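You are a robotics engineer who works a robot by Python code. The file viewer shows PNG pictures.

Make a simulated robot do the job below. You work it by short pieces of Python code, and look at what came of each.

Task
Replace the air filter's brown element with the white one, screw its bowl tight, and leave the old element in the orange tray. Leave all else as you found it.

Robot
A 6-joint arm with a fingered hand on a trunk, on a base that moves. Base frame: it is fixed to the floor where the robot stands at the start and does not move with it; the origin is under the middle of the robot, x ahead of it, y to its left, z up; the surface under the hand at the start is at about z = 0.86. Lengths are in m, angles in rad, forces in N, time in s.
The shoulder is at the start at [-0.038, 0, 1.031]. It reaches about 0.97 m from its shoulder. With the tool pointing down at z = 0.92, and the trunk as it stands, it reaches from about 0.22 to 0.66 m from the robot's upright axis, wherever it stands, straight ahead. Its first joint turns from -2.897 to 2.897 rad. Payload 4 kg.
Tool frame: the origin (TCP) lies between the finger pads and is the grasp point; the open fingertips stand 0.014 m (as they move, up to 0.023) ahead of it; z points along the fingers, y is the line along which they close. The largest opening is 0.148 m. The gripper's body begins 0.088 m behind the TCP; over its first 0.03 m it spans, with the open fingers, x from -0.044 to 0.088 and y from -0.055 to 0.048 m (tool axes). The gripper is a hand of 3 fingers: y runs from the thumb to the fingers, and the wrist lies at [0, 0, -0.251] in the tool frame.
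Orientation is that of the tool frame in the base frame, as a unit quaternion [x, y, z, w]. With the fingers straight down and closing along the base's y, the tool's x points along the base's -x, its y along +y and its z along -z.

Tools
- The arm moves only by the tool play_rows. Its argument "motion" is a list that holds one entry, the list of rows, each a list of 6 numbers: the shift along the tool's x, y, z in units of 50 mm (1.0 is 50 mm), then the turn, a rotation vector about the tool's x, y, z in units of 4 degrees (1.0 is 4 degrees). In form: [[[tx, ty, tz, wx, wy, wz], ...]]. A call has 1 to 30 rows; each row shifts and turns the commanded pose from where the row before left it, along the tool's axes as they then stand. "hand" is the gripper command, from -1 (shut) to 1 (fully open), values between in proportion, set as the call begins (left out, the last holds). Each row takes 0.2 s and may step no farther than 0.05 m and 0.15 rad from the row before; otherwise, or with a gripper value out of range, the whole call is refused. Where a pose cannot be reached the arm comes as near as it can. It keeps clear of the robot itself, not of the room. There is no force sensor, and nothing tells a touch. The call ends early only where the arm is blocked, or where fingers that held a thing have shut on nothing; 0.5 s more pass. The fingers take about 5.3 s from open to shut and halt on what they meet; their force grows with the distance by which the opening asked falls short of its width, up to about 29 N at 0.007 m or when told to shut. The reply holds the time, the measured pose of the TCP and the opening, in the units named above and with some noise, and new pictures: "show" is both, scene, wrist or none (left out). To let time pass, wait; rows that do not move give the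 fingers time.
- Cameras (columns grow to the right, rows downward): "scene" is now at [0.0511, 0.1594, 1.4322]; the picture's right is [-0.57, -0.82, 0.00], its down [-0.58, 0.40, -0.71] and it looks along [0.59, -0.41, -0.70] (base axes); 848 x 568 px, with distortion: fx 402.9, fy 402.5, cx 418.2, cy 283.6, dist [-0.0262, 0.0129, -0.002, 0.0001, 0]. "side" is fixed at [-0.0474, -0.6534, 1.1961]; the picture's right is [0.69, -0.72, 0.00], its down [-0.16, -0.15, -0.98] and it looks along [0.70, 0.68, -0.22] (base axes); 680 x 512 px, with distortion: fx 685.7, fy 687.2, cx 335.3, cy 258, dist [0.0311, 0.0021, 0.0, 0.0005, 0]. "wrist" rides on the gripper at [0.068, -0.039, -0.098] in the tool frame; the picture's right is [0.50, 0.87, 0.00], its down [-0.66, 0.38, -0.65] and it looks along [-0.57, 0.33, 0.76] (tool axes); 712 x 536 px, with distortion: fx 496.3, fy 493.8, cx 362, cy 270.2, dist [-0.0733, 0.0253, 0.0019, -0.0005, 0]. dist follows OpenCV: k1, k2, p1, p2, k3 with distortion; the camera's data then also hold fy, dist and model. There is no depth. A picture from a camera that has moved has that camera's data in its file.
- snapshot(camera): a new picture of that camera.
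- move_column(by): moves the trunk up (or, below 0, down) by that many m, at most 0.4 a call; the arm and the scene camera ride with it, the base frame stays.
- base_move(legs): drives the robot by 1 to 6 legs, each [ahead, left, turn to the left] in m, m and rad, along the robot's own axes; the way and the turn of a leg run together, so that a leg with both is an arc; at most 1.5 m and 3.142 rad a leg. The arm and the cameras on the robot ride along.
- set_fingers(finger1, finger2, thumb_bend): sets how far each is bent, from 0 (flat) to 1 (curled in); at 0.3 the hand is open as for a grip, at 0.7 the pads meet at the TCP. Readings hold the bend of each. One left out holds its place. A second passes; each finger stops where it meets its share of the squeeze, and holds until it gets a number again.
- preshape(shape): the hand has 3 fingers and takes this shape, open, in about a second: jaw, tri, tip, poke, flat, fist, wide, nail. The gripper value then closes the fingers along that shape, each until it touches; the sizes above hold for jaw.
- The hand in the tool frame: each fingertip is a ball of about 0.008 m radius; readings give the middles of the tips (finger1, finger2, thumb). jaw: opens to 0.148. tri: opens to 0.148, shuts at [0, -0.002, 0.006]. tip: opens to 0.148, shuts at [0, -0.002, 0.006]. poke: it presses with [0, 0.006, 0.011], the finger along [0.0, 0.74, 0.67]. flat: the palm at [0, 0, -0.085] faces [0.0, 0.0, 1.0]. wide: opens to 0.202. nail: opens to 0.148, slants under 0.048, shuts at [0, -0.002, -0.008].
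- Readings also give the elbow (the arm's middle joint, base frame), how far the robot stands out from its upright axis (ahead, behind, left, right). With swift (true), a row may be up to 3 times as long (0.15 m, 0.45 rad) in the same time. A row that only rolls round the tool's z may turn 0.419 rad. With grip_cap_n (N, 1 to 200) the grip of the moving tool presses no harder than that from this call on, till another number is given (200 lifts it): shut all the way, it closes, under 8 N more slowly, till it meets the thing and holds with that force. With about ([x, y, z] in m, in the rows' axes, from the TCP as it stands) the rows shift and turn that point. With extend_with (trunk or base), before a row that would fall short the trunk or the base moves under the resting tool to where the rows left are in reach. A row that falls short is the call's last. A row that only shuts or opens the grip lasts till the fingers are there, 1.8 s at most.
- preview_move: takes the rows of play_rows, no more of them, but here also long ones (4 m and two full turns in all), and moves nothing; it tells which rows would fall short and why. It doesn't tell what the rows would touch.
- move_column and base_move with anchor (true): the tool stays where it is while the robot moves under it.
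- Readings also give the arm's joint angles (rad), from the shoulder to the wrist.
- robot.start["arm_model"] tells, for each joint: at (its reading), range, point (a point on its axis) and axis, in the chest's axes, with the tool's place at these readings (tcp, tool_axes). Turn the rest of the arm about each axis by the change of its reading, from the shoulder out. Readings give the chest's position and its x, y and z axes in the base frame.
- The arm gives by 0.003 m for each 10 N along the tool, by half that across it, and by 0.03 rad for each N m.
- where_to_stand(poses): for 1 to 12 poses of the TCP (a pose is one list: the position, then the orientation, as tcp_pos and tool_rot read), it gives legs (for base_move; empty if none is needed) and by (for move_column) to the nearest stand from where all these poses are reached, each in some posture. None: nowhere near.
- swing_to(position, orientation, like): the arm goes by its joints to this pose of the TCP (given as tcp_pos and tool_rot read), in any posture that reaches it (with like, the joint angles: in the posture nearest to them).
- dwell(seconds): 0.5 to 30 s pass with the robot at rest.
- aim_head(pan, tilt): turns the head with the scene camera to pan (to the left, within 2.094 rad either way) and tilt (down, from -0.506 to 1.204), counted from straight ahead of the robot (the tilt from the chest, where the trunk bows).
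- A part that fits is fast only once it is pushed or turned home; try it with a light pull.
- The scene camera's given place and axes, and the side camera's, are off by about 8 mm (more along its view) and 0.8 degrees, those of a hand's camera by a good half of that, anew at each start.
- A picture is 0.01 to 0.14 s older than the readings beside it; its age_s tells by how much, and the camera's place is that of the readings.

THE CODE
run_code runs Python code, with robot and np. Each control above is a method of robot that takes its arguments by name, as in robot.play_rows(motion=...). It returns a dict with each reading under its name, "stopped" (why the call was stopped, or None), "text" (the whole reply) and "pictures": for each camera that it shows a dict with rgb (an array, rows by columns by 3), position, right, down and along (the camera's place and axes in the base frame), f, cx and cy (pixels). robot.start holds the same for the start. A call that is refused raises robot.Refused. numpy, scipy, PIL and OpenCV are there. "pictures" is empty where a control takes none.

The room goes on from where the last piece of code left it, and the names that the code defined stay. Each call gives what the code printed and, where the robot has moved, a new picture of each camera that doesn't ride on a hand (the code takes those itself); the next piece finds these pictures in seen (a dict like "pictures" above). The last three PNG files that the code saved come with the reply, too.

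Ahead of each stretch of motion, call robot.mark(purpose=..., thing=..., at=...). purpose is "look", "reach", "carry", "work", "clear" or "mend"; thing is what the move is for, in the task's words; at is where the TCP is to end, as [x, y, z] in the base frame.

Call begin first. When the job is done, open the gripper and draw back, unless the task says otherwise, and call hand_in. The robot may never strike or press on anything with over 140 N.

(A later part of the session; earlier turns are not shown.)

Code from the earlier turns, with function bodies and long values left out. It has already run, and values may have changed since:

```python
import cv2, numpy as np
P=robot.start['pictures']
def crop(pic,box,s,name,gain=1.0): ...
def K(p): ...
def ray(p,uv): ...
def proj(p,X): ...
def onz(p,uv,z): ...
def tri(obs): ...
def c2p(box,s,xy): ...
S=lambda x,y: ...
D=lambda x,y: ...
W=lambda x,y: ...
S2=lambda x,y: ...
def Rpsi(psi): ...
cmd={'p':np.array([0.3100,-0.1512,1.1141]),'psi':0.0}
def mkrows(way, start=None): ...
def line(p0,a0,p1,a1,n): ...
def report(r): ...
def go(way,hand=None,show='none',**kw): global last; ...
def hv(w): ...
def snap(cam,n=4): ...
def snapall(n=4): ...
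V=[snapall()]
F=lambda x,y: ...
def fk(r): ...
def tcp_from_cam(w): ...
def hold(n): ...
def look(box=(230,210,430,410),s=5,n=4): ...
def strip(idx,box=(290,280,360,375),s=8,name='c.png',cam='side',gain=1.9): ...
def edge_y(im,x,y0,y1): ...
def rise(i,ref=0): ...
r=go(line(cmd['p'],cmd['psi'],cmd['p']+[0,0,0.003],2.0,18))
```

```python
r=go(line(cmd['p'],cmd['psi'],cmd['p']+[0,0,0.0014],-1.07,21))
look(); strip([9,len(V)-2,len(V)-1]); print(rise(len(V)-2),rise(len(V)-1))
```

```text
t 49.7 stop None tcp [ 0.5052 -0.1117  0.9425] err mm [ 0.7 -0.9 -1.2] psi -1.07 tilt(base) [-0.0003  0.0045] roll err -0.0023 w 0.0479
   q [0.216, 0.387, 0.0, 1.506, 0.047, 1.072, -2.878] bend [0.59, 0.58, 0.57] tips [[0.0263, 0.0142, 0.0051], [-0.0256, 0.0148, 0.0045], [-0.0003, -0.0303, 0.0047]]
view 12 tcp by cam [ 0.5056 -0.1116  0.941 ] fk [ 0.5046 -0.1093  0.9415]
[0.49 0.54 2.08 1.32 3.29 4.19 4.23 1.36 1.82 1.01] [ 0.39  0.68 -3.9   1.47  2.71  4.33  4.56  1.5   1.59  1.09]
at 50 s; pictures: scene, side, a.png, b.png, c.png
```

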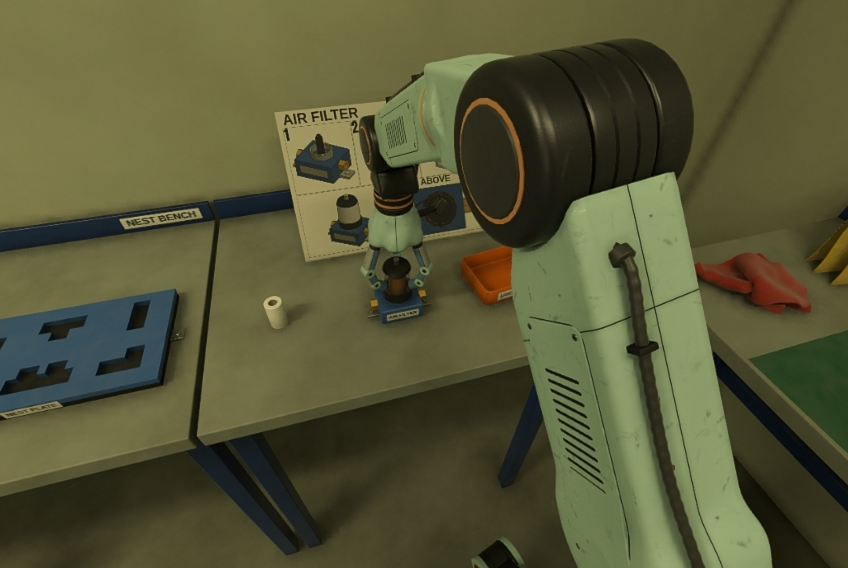

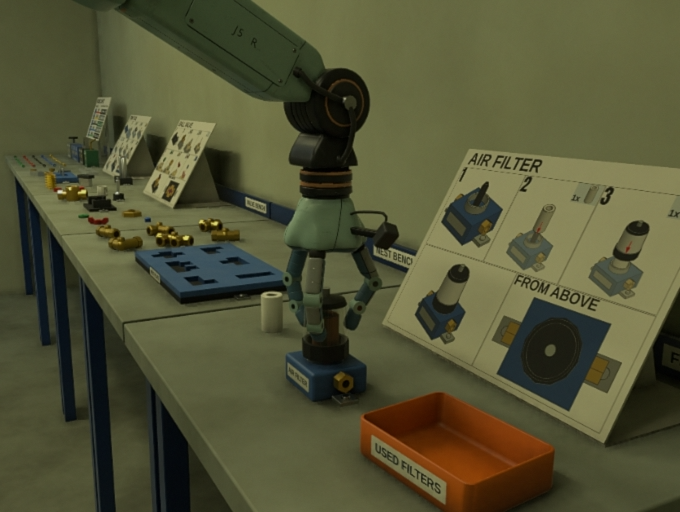

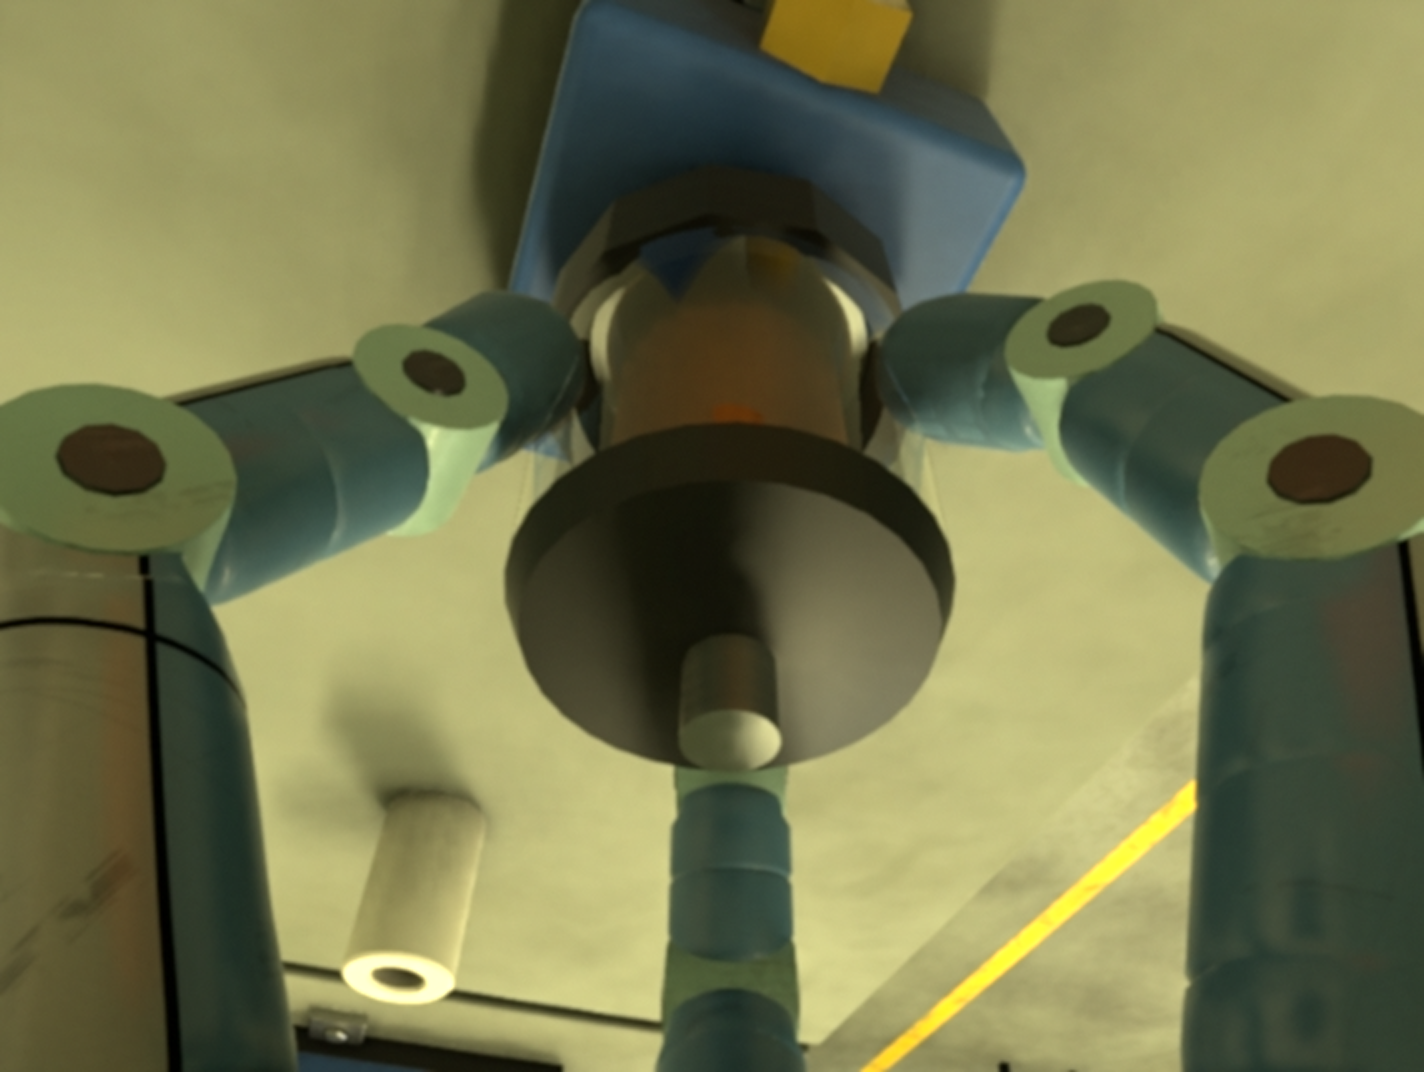

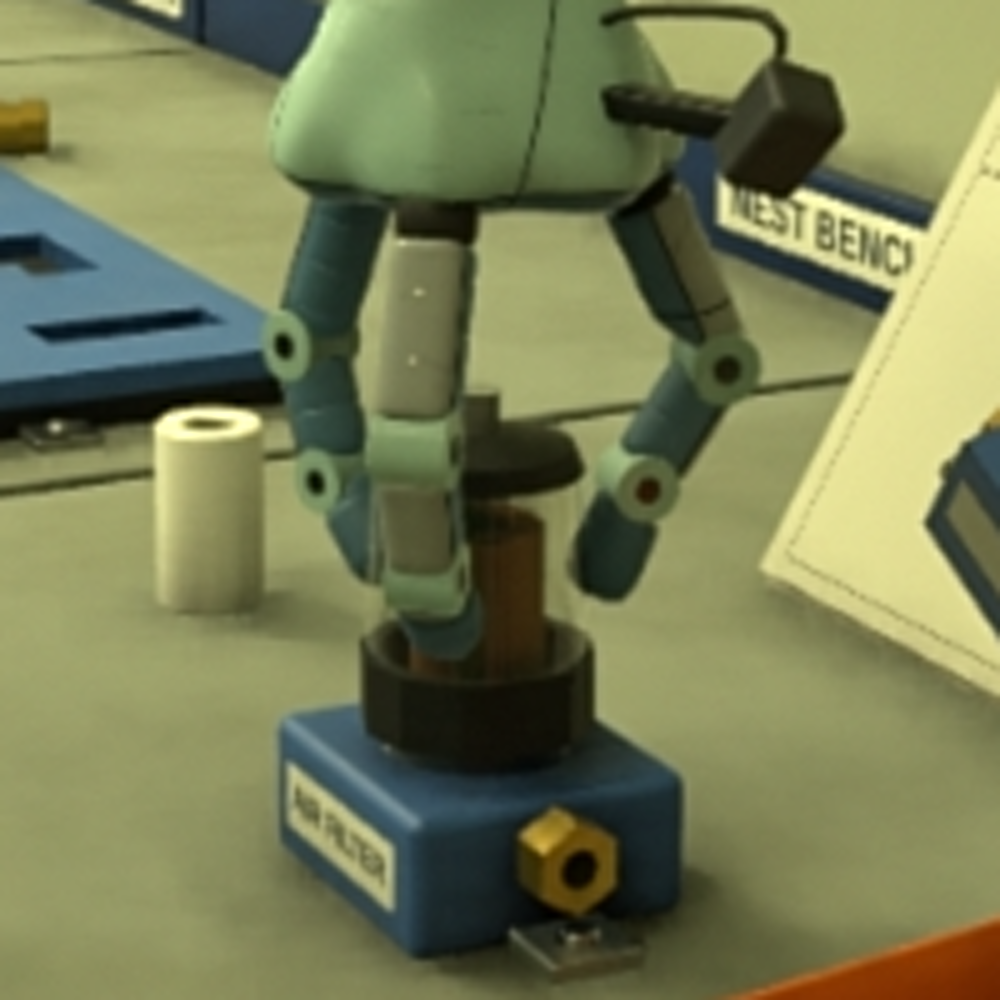

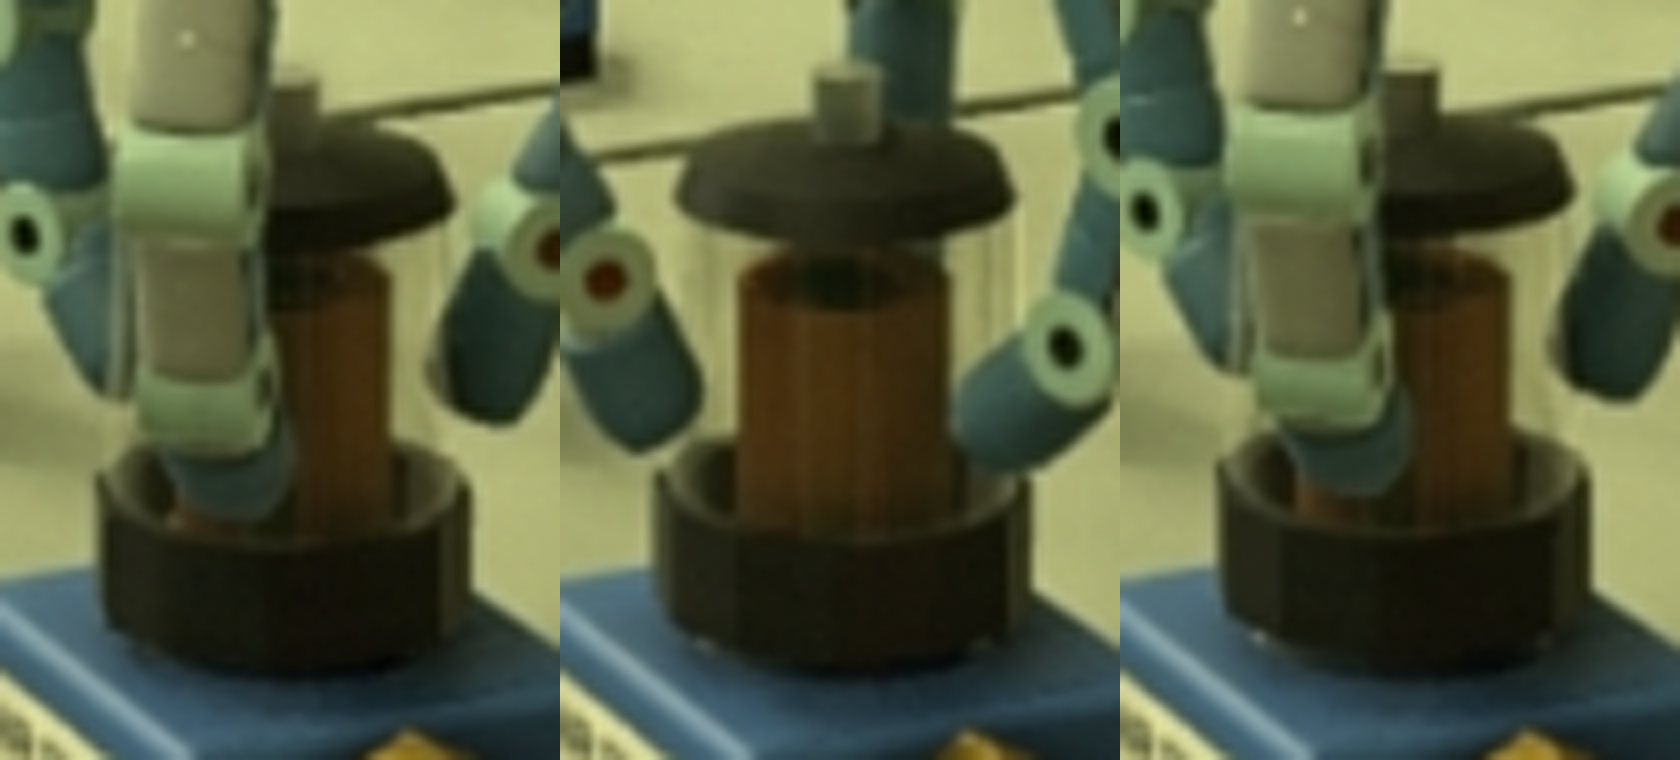

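```python
def cross(im,x,y0,y1,ch=None):
    g=im[y0:y1,x].astype(float).mean(-1); return np.round(g).astype(int)
for x in (341,343):
    for i in (0,5,6,8,9,11,12):
        g=V[i]['side']['rgb'][292:318,x].astype(float).mean(-1)
        # lower edge of cap
        k=np.argmin(g[6:20])+6; lo=g[k]; hi=g[-4:].mean(); t=(lo+hi)/2
        j=k
        while j<len(g)-1 and g[j+1]<t: j+=1
        print(x,i,round(292+j+(t-g[j])/(g[min(j+1,len(g)-1)]-g[j]+1e-9),2),np.round(g).astype(int))
for i in (0,5,6,8,9,11,12):
    g=V[i]['side']['rgb'][340:356,328:334,0].astype(float).mean(1); print(i,np.round(g).astype(int))
```

```text
341 0 312.1 [60 30 44 84 86 84 82 77 50 33 30 28 25 25 20 13 13 14 13 15 41 73 76 75
 75 75]
341 5 311.53 [59 30 44 84 85 83 82 68 38 24 21 20 18 17 13 11 12 11 10 23 56 70 70 71
 71 71]
341 6 310.48 [59 30 44 83 84 81 67 37 26 23 21 18 16 12 11 11 11  8 21 61 71 70 71 74
 73 73]
341 8 309.63 [59 30 44 83 83 76 40 23 21 19 18 16 13 12 12 12  8 18 55 73 74 73 73 73
 74 74]
341 9 308.92 [60 31 46 85 83 45 26 24 22 20 17 15 11 11 10  9 14 44 68 70 70 72 72 73
 74 73]
341 11 308.26 [59 30 45 83 60 27 20 20 18 17 15 12 11 11 11 11 34 66 72 72 72 72 74 74
 74 74]
341 12 307.49 [60 33 40 59 38 26 23 21 18 17 13 12 13 12 11 25 59 70 71 71 72 72 73 73
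 73 74]
343 0 311.28 [51 32 69 86 85 83 82 81 76 48 30 25 25 22 16 16 16 14 13 34 71 76 74 76
 77 76]
343 5 310.92 [50 31 69 86 84 83 81 80 65 37 20 18 17 15 11 12 12  9 13 43 71 73 71 71
 72 73]
343 6 309.51 [51 32 70 86 83 83 80 63 37 21 19 18 15 12 12 12  9 23 60 76 74 73 74 75
 75 75]
343 8 308.86 [50 32 68 84 82 81 71 42 23 18 17 16 15 14 14 12 15 42 68 68 63 63 64 65
 66 66]
343 9 308.15 [51 32 68 84 84 80 50 28 21 19 16 12 12 12 10 12 38 68 73 73 73 72 73 74
 75 76]
343 11 307.52 [51 33 68 86 83 60 30 19 18 18 14 13 13 11 10 21 52 65 64 63 63 63 63 64
 66 66]
343 12 306.73 [51 34 69 84 66 36 22 21 18 15 13 13 12 10 18 52 74 73 73 73 73 73 74 76
 76 76]
0 [34 34 33 31 29 27 24 21 20 19 23 19 13 12 12 12]
5 [30 30 29 28 26 24 21 19 18 18 20 14 10 10  9  9]
6 [28 28 26 25 23 21 20 19 18 15 11 11 10 10 10 10]
8 [29 28 27 25 22 21 19 20 21 16 13 13 12 12 12 12]
9 [26 25 23 21 20 19 18 18 13 11 10 10 10 10 10 10]
11 [27 26 24 23 21 20 21 20 15 13 13 13 13 13 13 13]
12 [25 24 21 19 18 18 17 11 10 11 10 10 10 10 10 10]
at 50 s; pictures: none, as the robot has not moved
```

```python
def capy(i):
    out=[]
    for x in (307,309,341,343):
        res=[]
        for k_ in (0,i):
            g=V[k_]['side']['rgb'][288:318,x].astype(float).mean(-1)
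            hi=g[-4:].mean(); t=(hi+14)/2
            j=len(g)-4
            while j>0 and g[j]>t: j-=1
            res.append(288+j+(t-g[j])/(g[j+1]-g[j]+1e-9))
        out.append(round((res[0]-res[1])*1.19,2))
    return out
def regrip(psi,dz=0.):
    s=np.sign(psi-cmd['psi']); p=cmd['p']+[0,0,dz]
    robot.mark(purpose='reach',thing="air filter's bowl",at=list(map(float,p)))
    go(hold(1)+[(p,cmd['psi']+0.14*s)]+line(p,cmd['psi']+0.14*s,p,psi,int(np.ceil((abs(psi-cmd['psi'])-0.14)/0.41))),hand=hv(0.066))
    return go(hold(1),hand=-1)
regrip(4.65,-0.004)
robot.mark(purpose='work',thing="air filter's bowl",at=[0.5045,-0.1108,0.943])
r=go(line(cmd['p'],cmd['psi'],cmd['p']+[0,0,0.003],2.0,18))
look(); strip([11,len(V)-2,len(V)-1]); print([capy(i) for i in (8,11,12,len(V)-1)])
```

```text
t 53.9 stop None tcp [ 0.5057 -0.1122  0.943 ] err mm [ 1.2 -1.4  3.3] psi 4.65 tilt(base) [0.0057 0.0002] roll err 0.0015 w 0.066
   q [0.22, 0.387, 0.0, 1.504, 0.052, 1.07, 2.84] bend [0.52, 0.52, 0.52] tips [[0.0348, 0.0206, 0.0057], [-0.0347, 0.0205, 0.0065], [-0.0001, -0.0407, 0.0061]]
t 55.5 stop None tcp [ 0.5067 -0.1098  0.9417] err mm [2.2 1.  2. ] psi 4.65 tilt(base) [ 0.0043 -0.0013] roll err -0.0055 w 0.0472
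   q [0.218, 0.389, 0.0, 1.503, 0.051, 1.068, 2.836] bend [0.58, 0.58, 0.58] tips [[0.0258, 0.0167, 0.0051], [-0.0277, 0.0159, 0.0053], [0.0, -0.0289, 0.0057]]
t 59.6 stop None tcp [ 0.505  -0.1111  0.9455] err mm [ 0.5 -0.3  2.8] psi 2.0 tilt(base) [0.0017 0.0011] roll err -0.0061 w 0.0471
   q [0.22, 0.384, 0.0, 1.501, 0.051, 1.079, 0.182] bend [0.58, 0.58, 0.58] tips [[0.0258, 0.0167, 0.0051], [-0.0277, 0.0159, 0.0053], [0.0, -0.0289, 0.0057]]
view 13 tcp by cam [ 0.503  -0.1102  0.9446] fk [ 0.5039 -0.1113  0.9444]
[[np.float64(2.57), np.float64(2.51), np.float64(2.87), np.float64(2.85)], [np.float64(4.24), np.float64(4.47), np.float64(4.53), np.float64(4.42)], [np.float64(1.22), np.float64(-24.97), np.float64(5.45), np.float64(5.38)], [np.float64(9.57), np.float64(9.48), np.float64(8.72), np.float64(8.31)]]
at 60 s; pictures: scene, side, a.png, b.png, c.png
```

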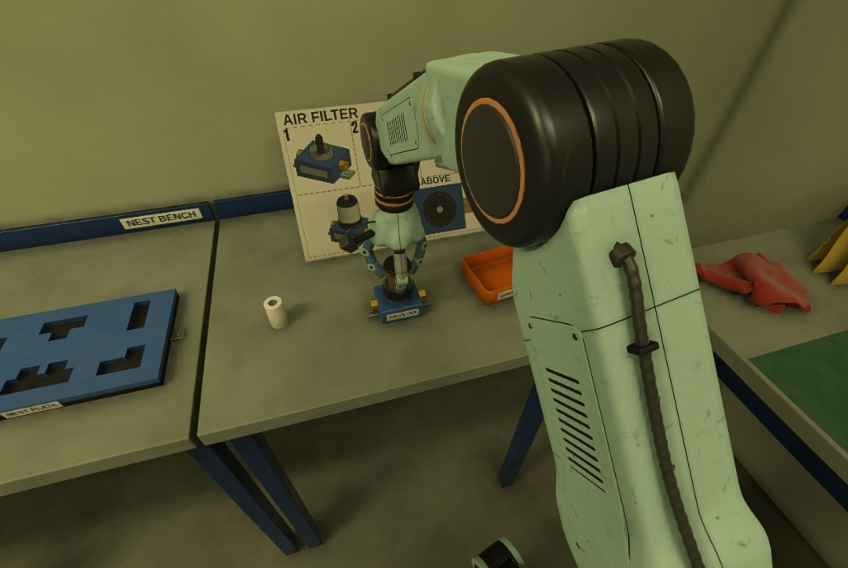

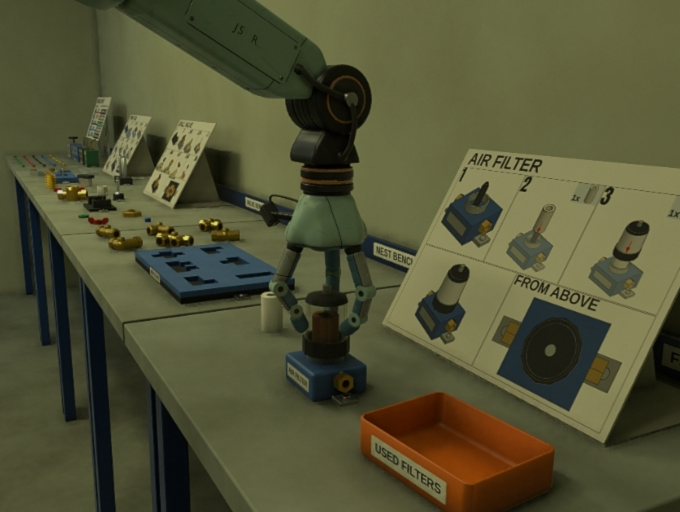

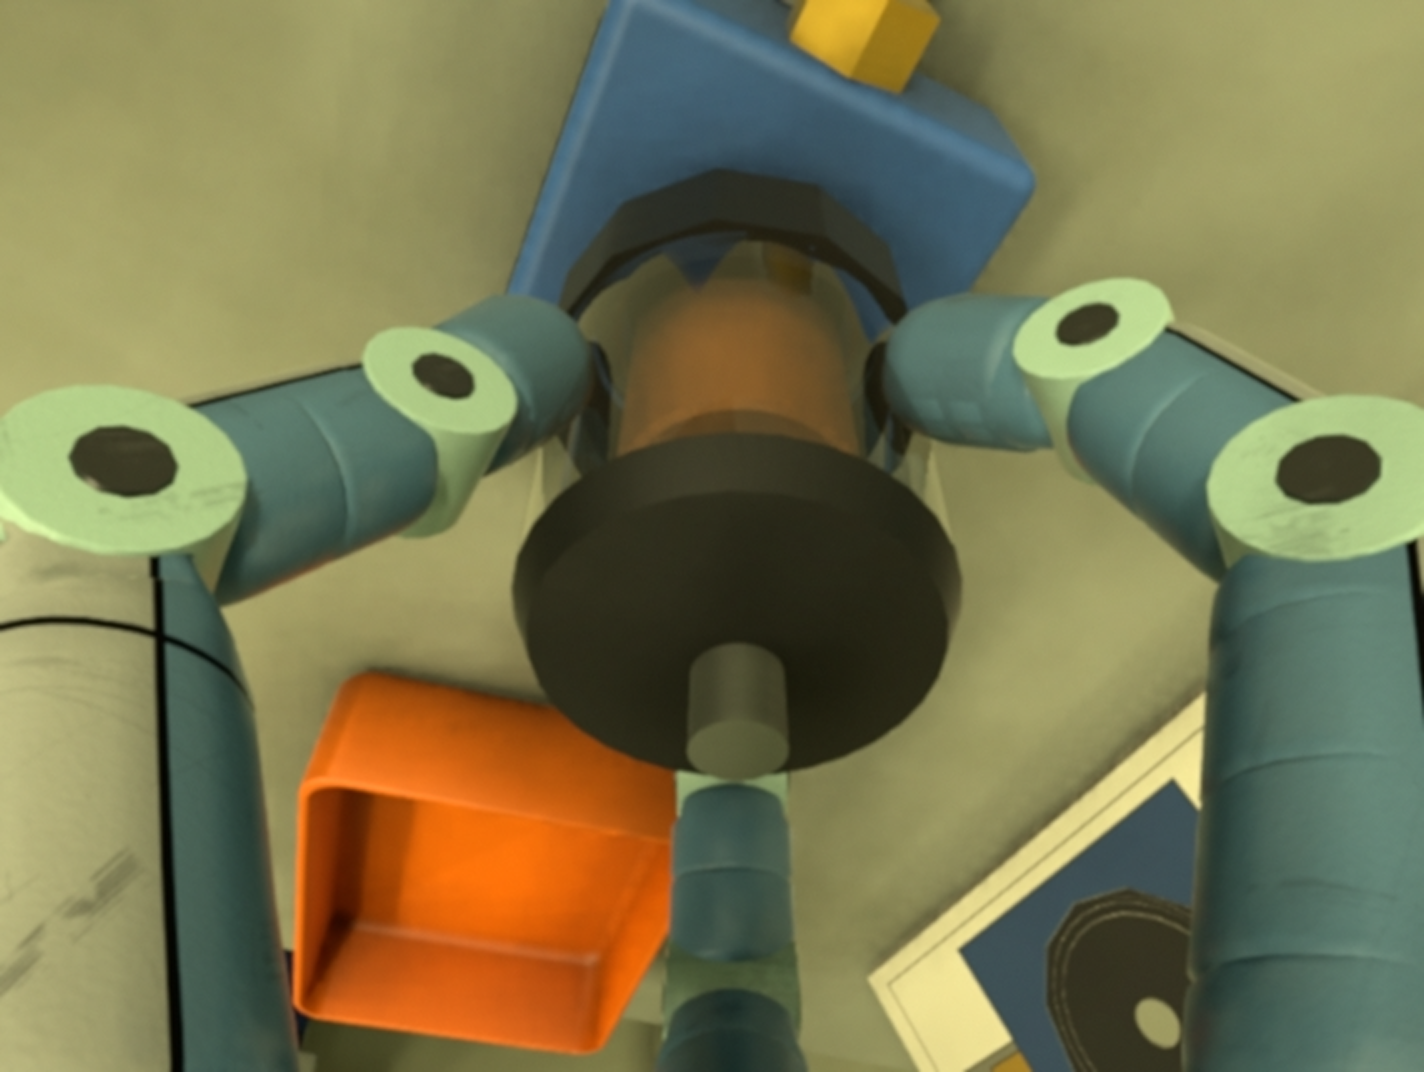

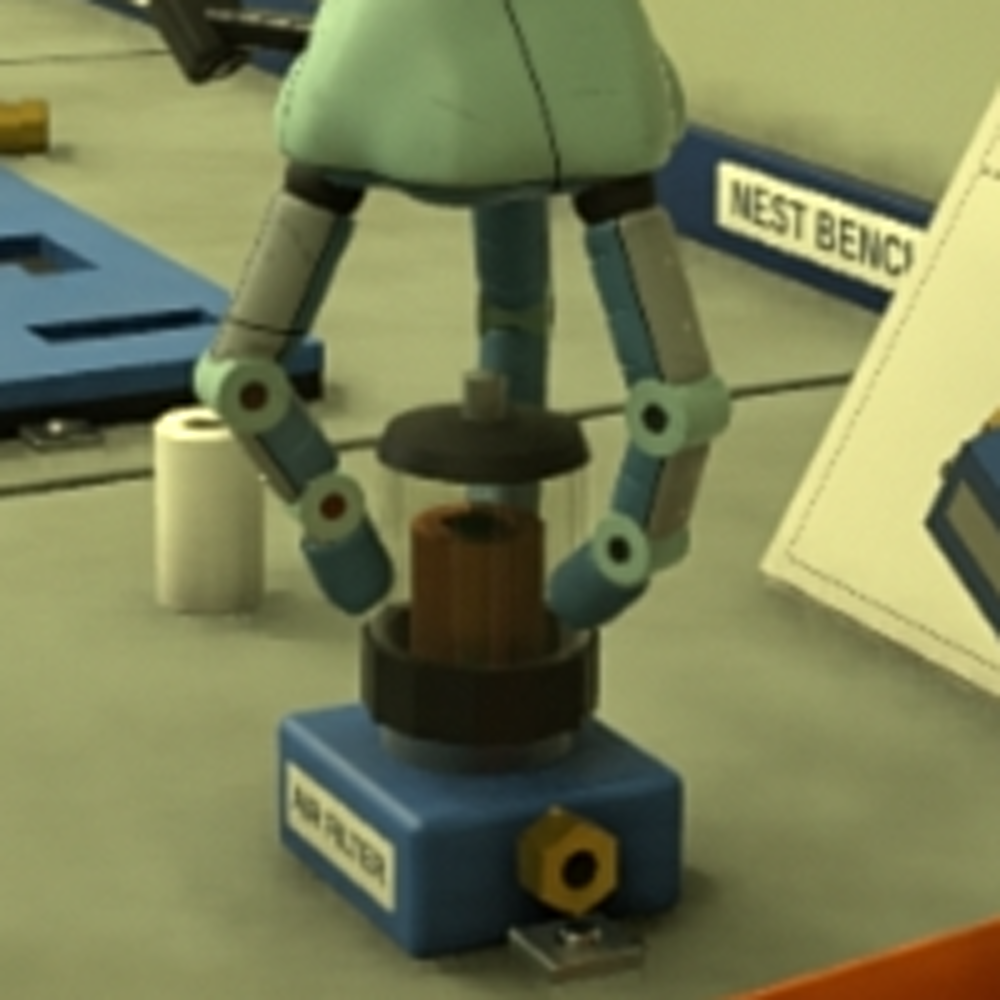

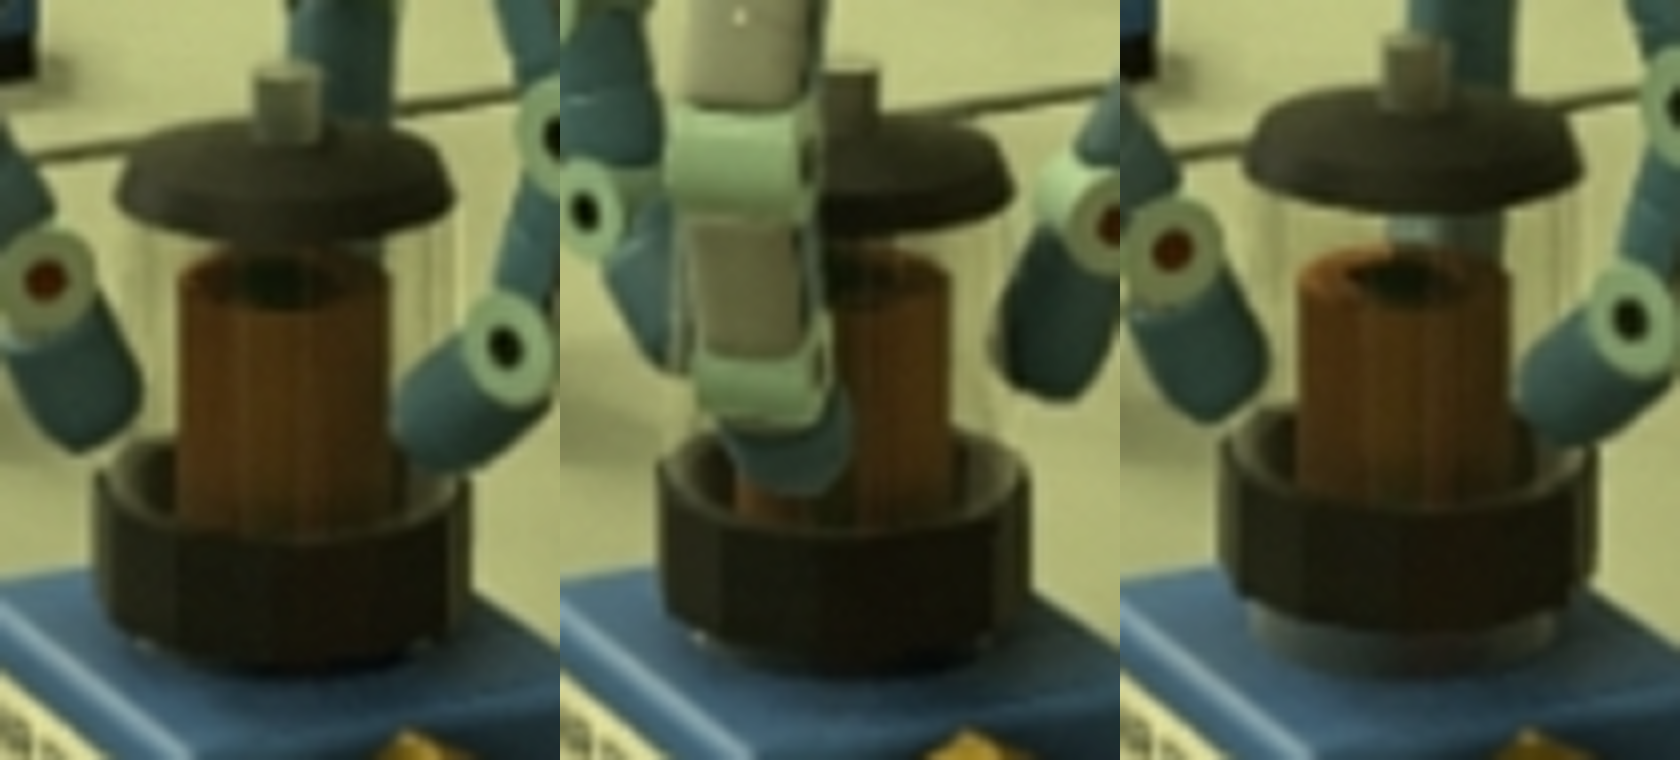

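```python
KN=np.array([0.5043,-0.1108,0.9734]); WT=np.array([0.5935,0.0898,0.9097])
offS=np.array(S2(463,217))-proj(P['scene'],KN)[0]; offD=np.array(D(600,158))-proj(P['side'],KN)[0]
print(offS,np.array(S(91,890))-proj(P['scene'],WT)[0],offD,np.array(D(221,172))-proj(P['side'],WT)[0])
print('box frb',tri([(P['scene'],S2(730,760)-offS),(P['side'],D(515,920)-offD),(P['wrist'],W(400,88))]))
print('card bl',tri([(P['scene'],S(224,727)-offS),(P['side'],D(997,378)-offD),(P['wrist'],W(389,1120))]))
print('lug corner',tri([(V[2]['wrist'],F(990,33)),(V[4]['wrist'],F(1061,104)),(P['wrist'],W(203,82))]))
print('lug corner2',tri([(V[2]['wrist'],F(499,248)),(V[5]['wrist'],F(392,106))]))
print('table corner',tri([(V[1]['wrist'],F(342,770)),(P['scene'],np.array([605,336])-offS)]))
for uv in [(197,437),(605,336)]: print('table',onz(P['scene'],np.array(uv)-offS,0.8585))
# tray rim corners
print('tray far-left',tri([(V[1]['wrist'],F(912,575)),(P['side'],np.array([439,392.5])-offD)]))
print('tray near-left',tri([(V[1]['wrist'],F(606,573)),(P['side'],np.array([361,416])-offD)]))
T=[onz(V[1]['wrist'],F(*u),0.893) for u in [(601,570),(917,570),(878,817),(626,817)]];print(np.array(T),np.mean(T,0))
for s in ([0.50,0.02,0.86],[0.49,0.03,0.86]): print(proj(P['side'],s)+offD,proj(P['scene'],s)+offS)
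print(last['text'])
```

```text
[-2.4259  1.2496] [-4.8652  0.1447] [-4.0207 -6.693 ] [-3.8577 -8.0384]
box frb (array([ 0.4574, -0.136 ,  0.8595]), [np.float64(0.000427808642855261), np.float64(0.001122379388553181), np.float64(0.0007184098548911827)])
card bl (array([ 0.7244, -0.0167,  0.8593]), [np.float64(0.001926161879107464), np.float64(0.000777570004196472), np.float64(0.0017638819370241101)])
lug corner (array([ 0.472 , -0.1646,  0.8589]), [np.float64(0.00014691035248549214), np.float64(0.0001271028031883551), np.float64(2.158359427008253e-05)])
lug corner2 (array([ 0.531 , -0.0617,  0.8859]), [np.float64(0.008836034037309991), np.float64(0.008836034037310004)])
table corner (array([ 0.2313, -0.3846,  0.8536]), [np.float64(0.0004895849635283938), np.float64(0.0004895849635284191)])
table [0.4511 0.2767 0.8585]
table [ 0.2296 -0.3793  0.8585]
tray far-left (array([ 0.5114, -0.2706,  0.8957]), [np.float64(0.000508886369745445), np.float64(0.0005088863697453201)])
tray near-left (array([ 0.4111, -0.2491,  0.8965]), [np.float64(0.0009558594037442308), np.float64(0.000955859403744111)])
[[ 0.408  -0.2495  0.893 ]
 [ 0.5138 -0.2717  0.893 ]
 [ 0.4849 -0.4174  0.893 ]
 [ 0.3761 -0.3944  0.893 ]] [ 0.4457 -0.3333  0.893 ]
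[[253.1366 356.0232]] [[337.8294 337.4754]]
[[242.4893 356.1021]] [[335.3089 343.6918]]
time_s: 59.6
tcp_pos: [0.505, -0.1111, 0.9455]
tool_rot: [0.84, 0.543, 0.0, -0.001]
grip_width: 0.0471
shape: jaw
bend: [0.58, 0.58, 0.58]
fingertips: [[0.0258, 0.0167, 0.0051], [-0.0277, 0.0159, 0.0053], [0.0, -0.0289, 0.0057]]
joint angles: [0.22, 0.384, 0.0, 1.501, 0.051, 1.079, 0.182]
elbow: [0.1892, -0.0369, 1.3273]
joints allow a turn about the tool's z of: [2.793, -3.142]
trunk travel left (down, up): [-0.182, 0.135]
robot x, y, heading: [0.0028, -0.0026, -0.004]
stands out: [0.567, 0.312, 0.361, 0.26]
chest position: [-0.0684, 0.0, 1.036]
chest axes: [[0.9827, 0.0, -0.1851], [0.0, 1.0, -0.0001], [0.1851, 0.0, 0.9827]]
head pan, tilt: [-0.604, 0.775]
at 60 s; pictures: none, as the robot has not moved
```

```python
def path(pts,psi1,n,rad=0.03,turn=(0.,1.),ease=0.6):
    pts=[cmd['p'].copy()]+[np.array(p,float) for p in pts]; c=[pts[0]]
    for i in range(1,len(pts)-1):
        a,b,d=pts[i-1],pts[i],pts[i+1]; la,ld=np.linalg.norm(b-a),np.linalg.norm(d-b)
        rr=rad[i-1] if hasattr(rad,'__len__') else rad
        s=b+(a-b)/la*min(rr,la*(0.5 if i>1 else 1)); e=b+(d-b)/ld*min(rr,ld*(0.5 if i<len(pts)-2 else 1))
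        for t in np.linspace(0,1,20): c.append((1-t)**2*s+2*t*(1-t)*b+t*t*e)
    c.append(pts[-1]); c=np.array(c); L=np.r_[0,np.cumsum(np.linalg.norm(np.diff(c,axis=0),axis=1))]
    t=np.arange(1,n+1)/n; s=((1-ease)*t+ease*(3*t*t-2*t**3))*L[-1]
    Q=np.stack([np.interp(s,L,c[:,k]) for k in range(3)],1)
    a=cmd['psi']+(psi1-cmd['psi'])*np.clip((t-turn[0])/(turn[1]-turn[0]),0,1)
    return list(zip(Q,a))
robot.mark(purpose='carry',thing="air filter's bowl",at=[0.48,0.02,0.901])
way=path([[0.5045,-0.1108,1.02],[0.48,0.02,1.01],[0.48,0.02,0.907]],2.0,22,rad=[0.025,0.05])
r=go(way)
look(box=(170,220,390,420))
```

```text
t 64.2 stop None tcp [0.4802 0.0192 0.9106] err mm [ 0.2 -0.8  3.6] psi 2.0 tilt(base) [-0.0023 -0.0038] roll err -0.0044 w 0.0471
   q [-0.044, 0.332, 0.0, 1.693, -0.01, 0.927, 0.473] bend [0.59, 0.58, 0.58] tips [[0.0259, 0.0149, 0.0051], [-0.0261, 0.0151, 0.005], [0.0, -0.0289, 0.0057]]
view 14 tcp by cam [0.4808 0.0205 0.9101] fk [0.4803 0.0214 0.9102]
at 64 s; pictures: scene, side, a.png, b.png
```

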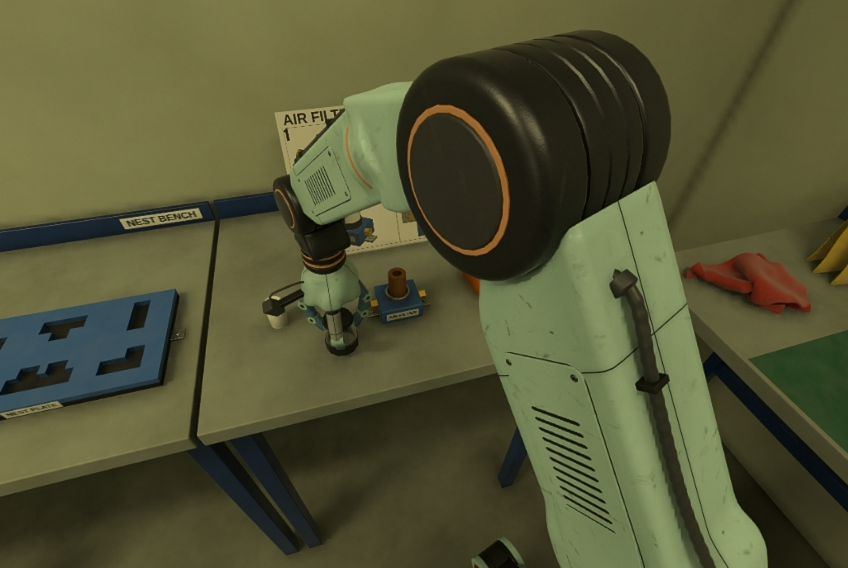

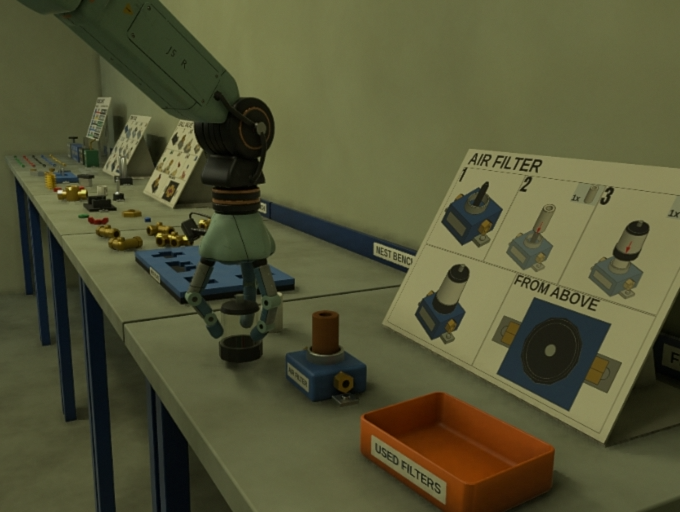

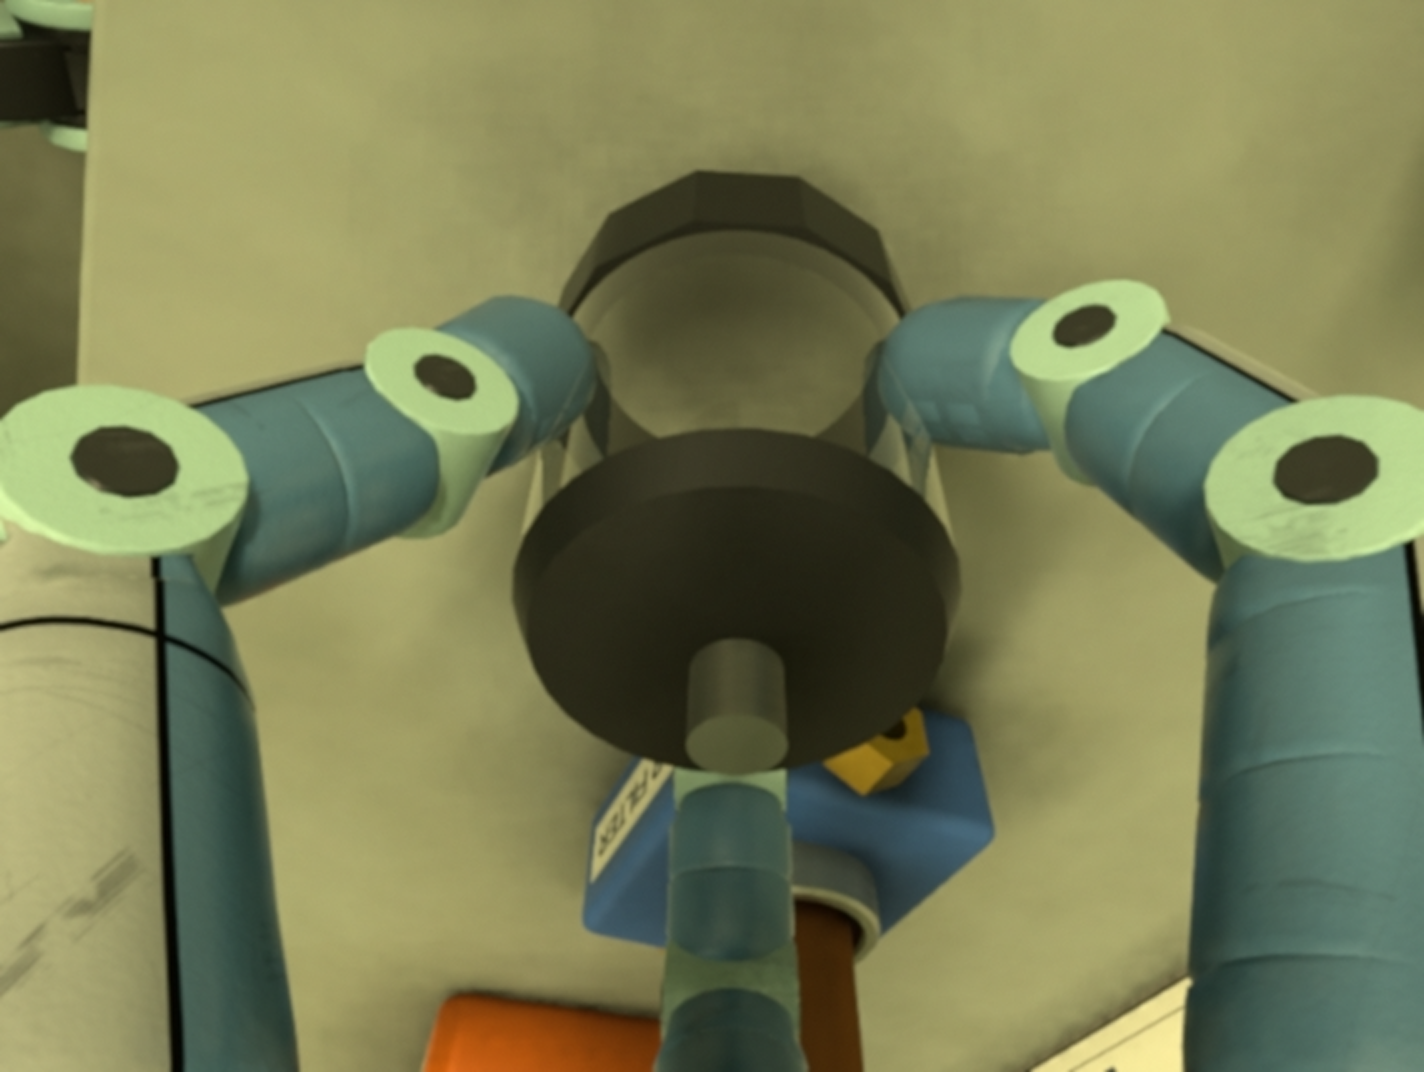

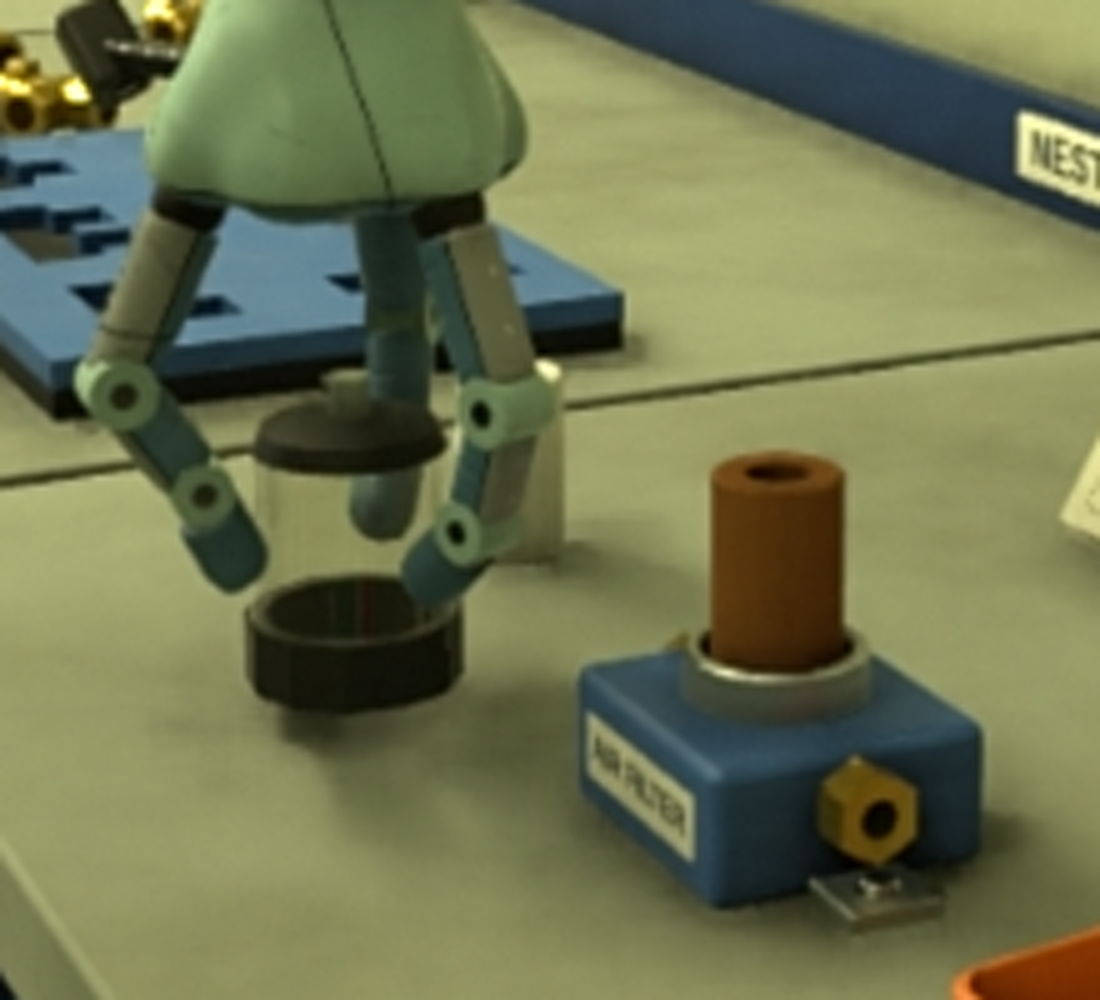

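```python
cmd['p']=cmd['p']+[0,0,0.0027]
r=go(line(cmd['p'],2.0,[0.48,0.02,0.8995],2.0,4))
look(box=(170,220,390,420)); strip([14,15],box=(205,285,280,385),s=8)
```

```text
t 65.3 stop None tcp [0.4802 0.0214 0.9003] err mm [0.2 1.4 0.8] psi 2.0 tilt(base) [-0.0029 -0.0066] roll err -0.0044 w 0.0471
   q [-0.044, 0.344, 0.0, 1.707, -0.012, 0.901, 0.473] bend [0.59, 0.58, 0.58] tips [[0.0259, 0.0149, 0.0051], [-0.0261, 0.0151, 0.005], [0.0, -0.0289, 0.0057]]
view 15 tcp by cam [0.4779 0.0205 0.9   ] fk [0.479  0.0211 0.9   ]
at 65 s; pictures: scene, side, a.png, b.png, c.png
```

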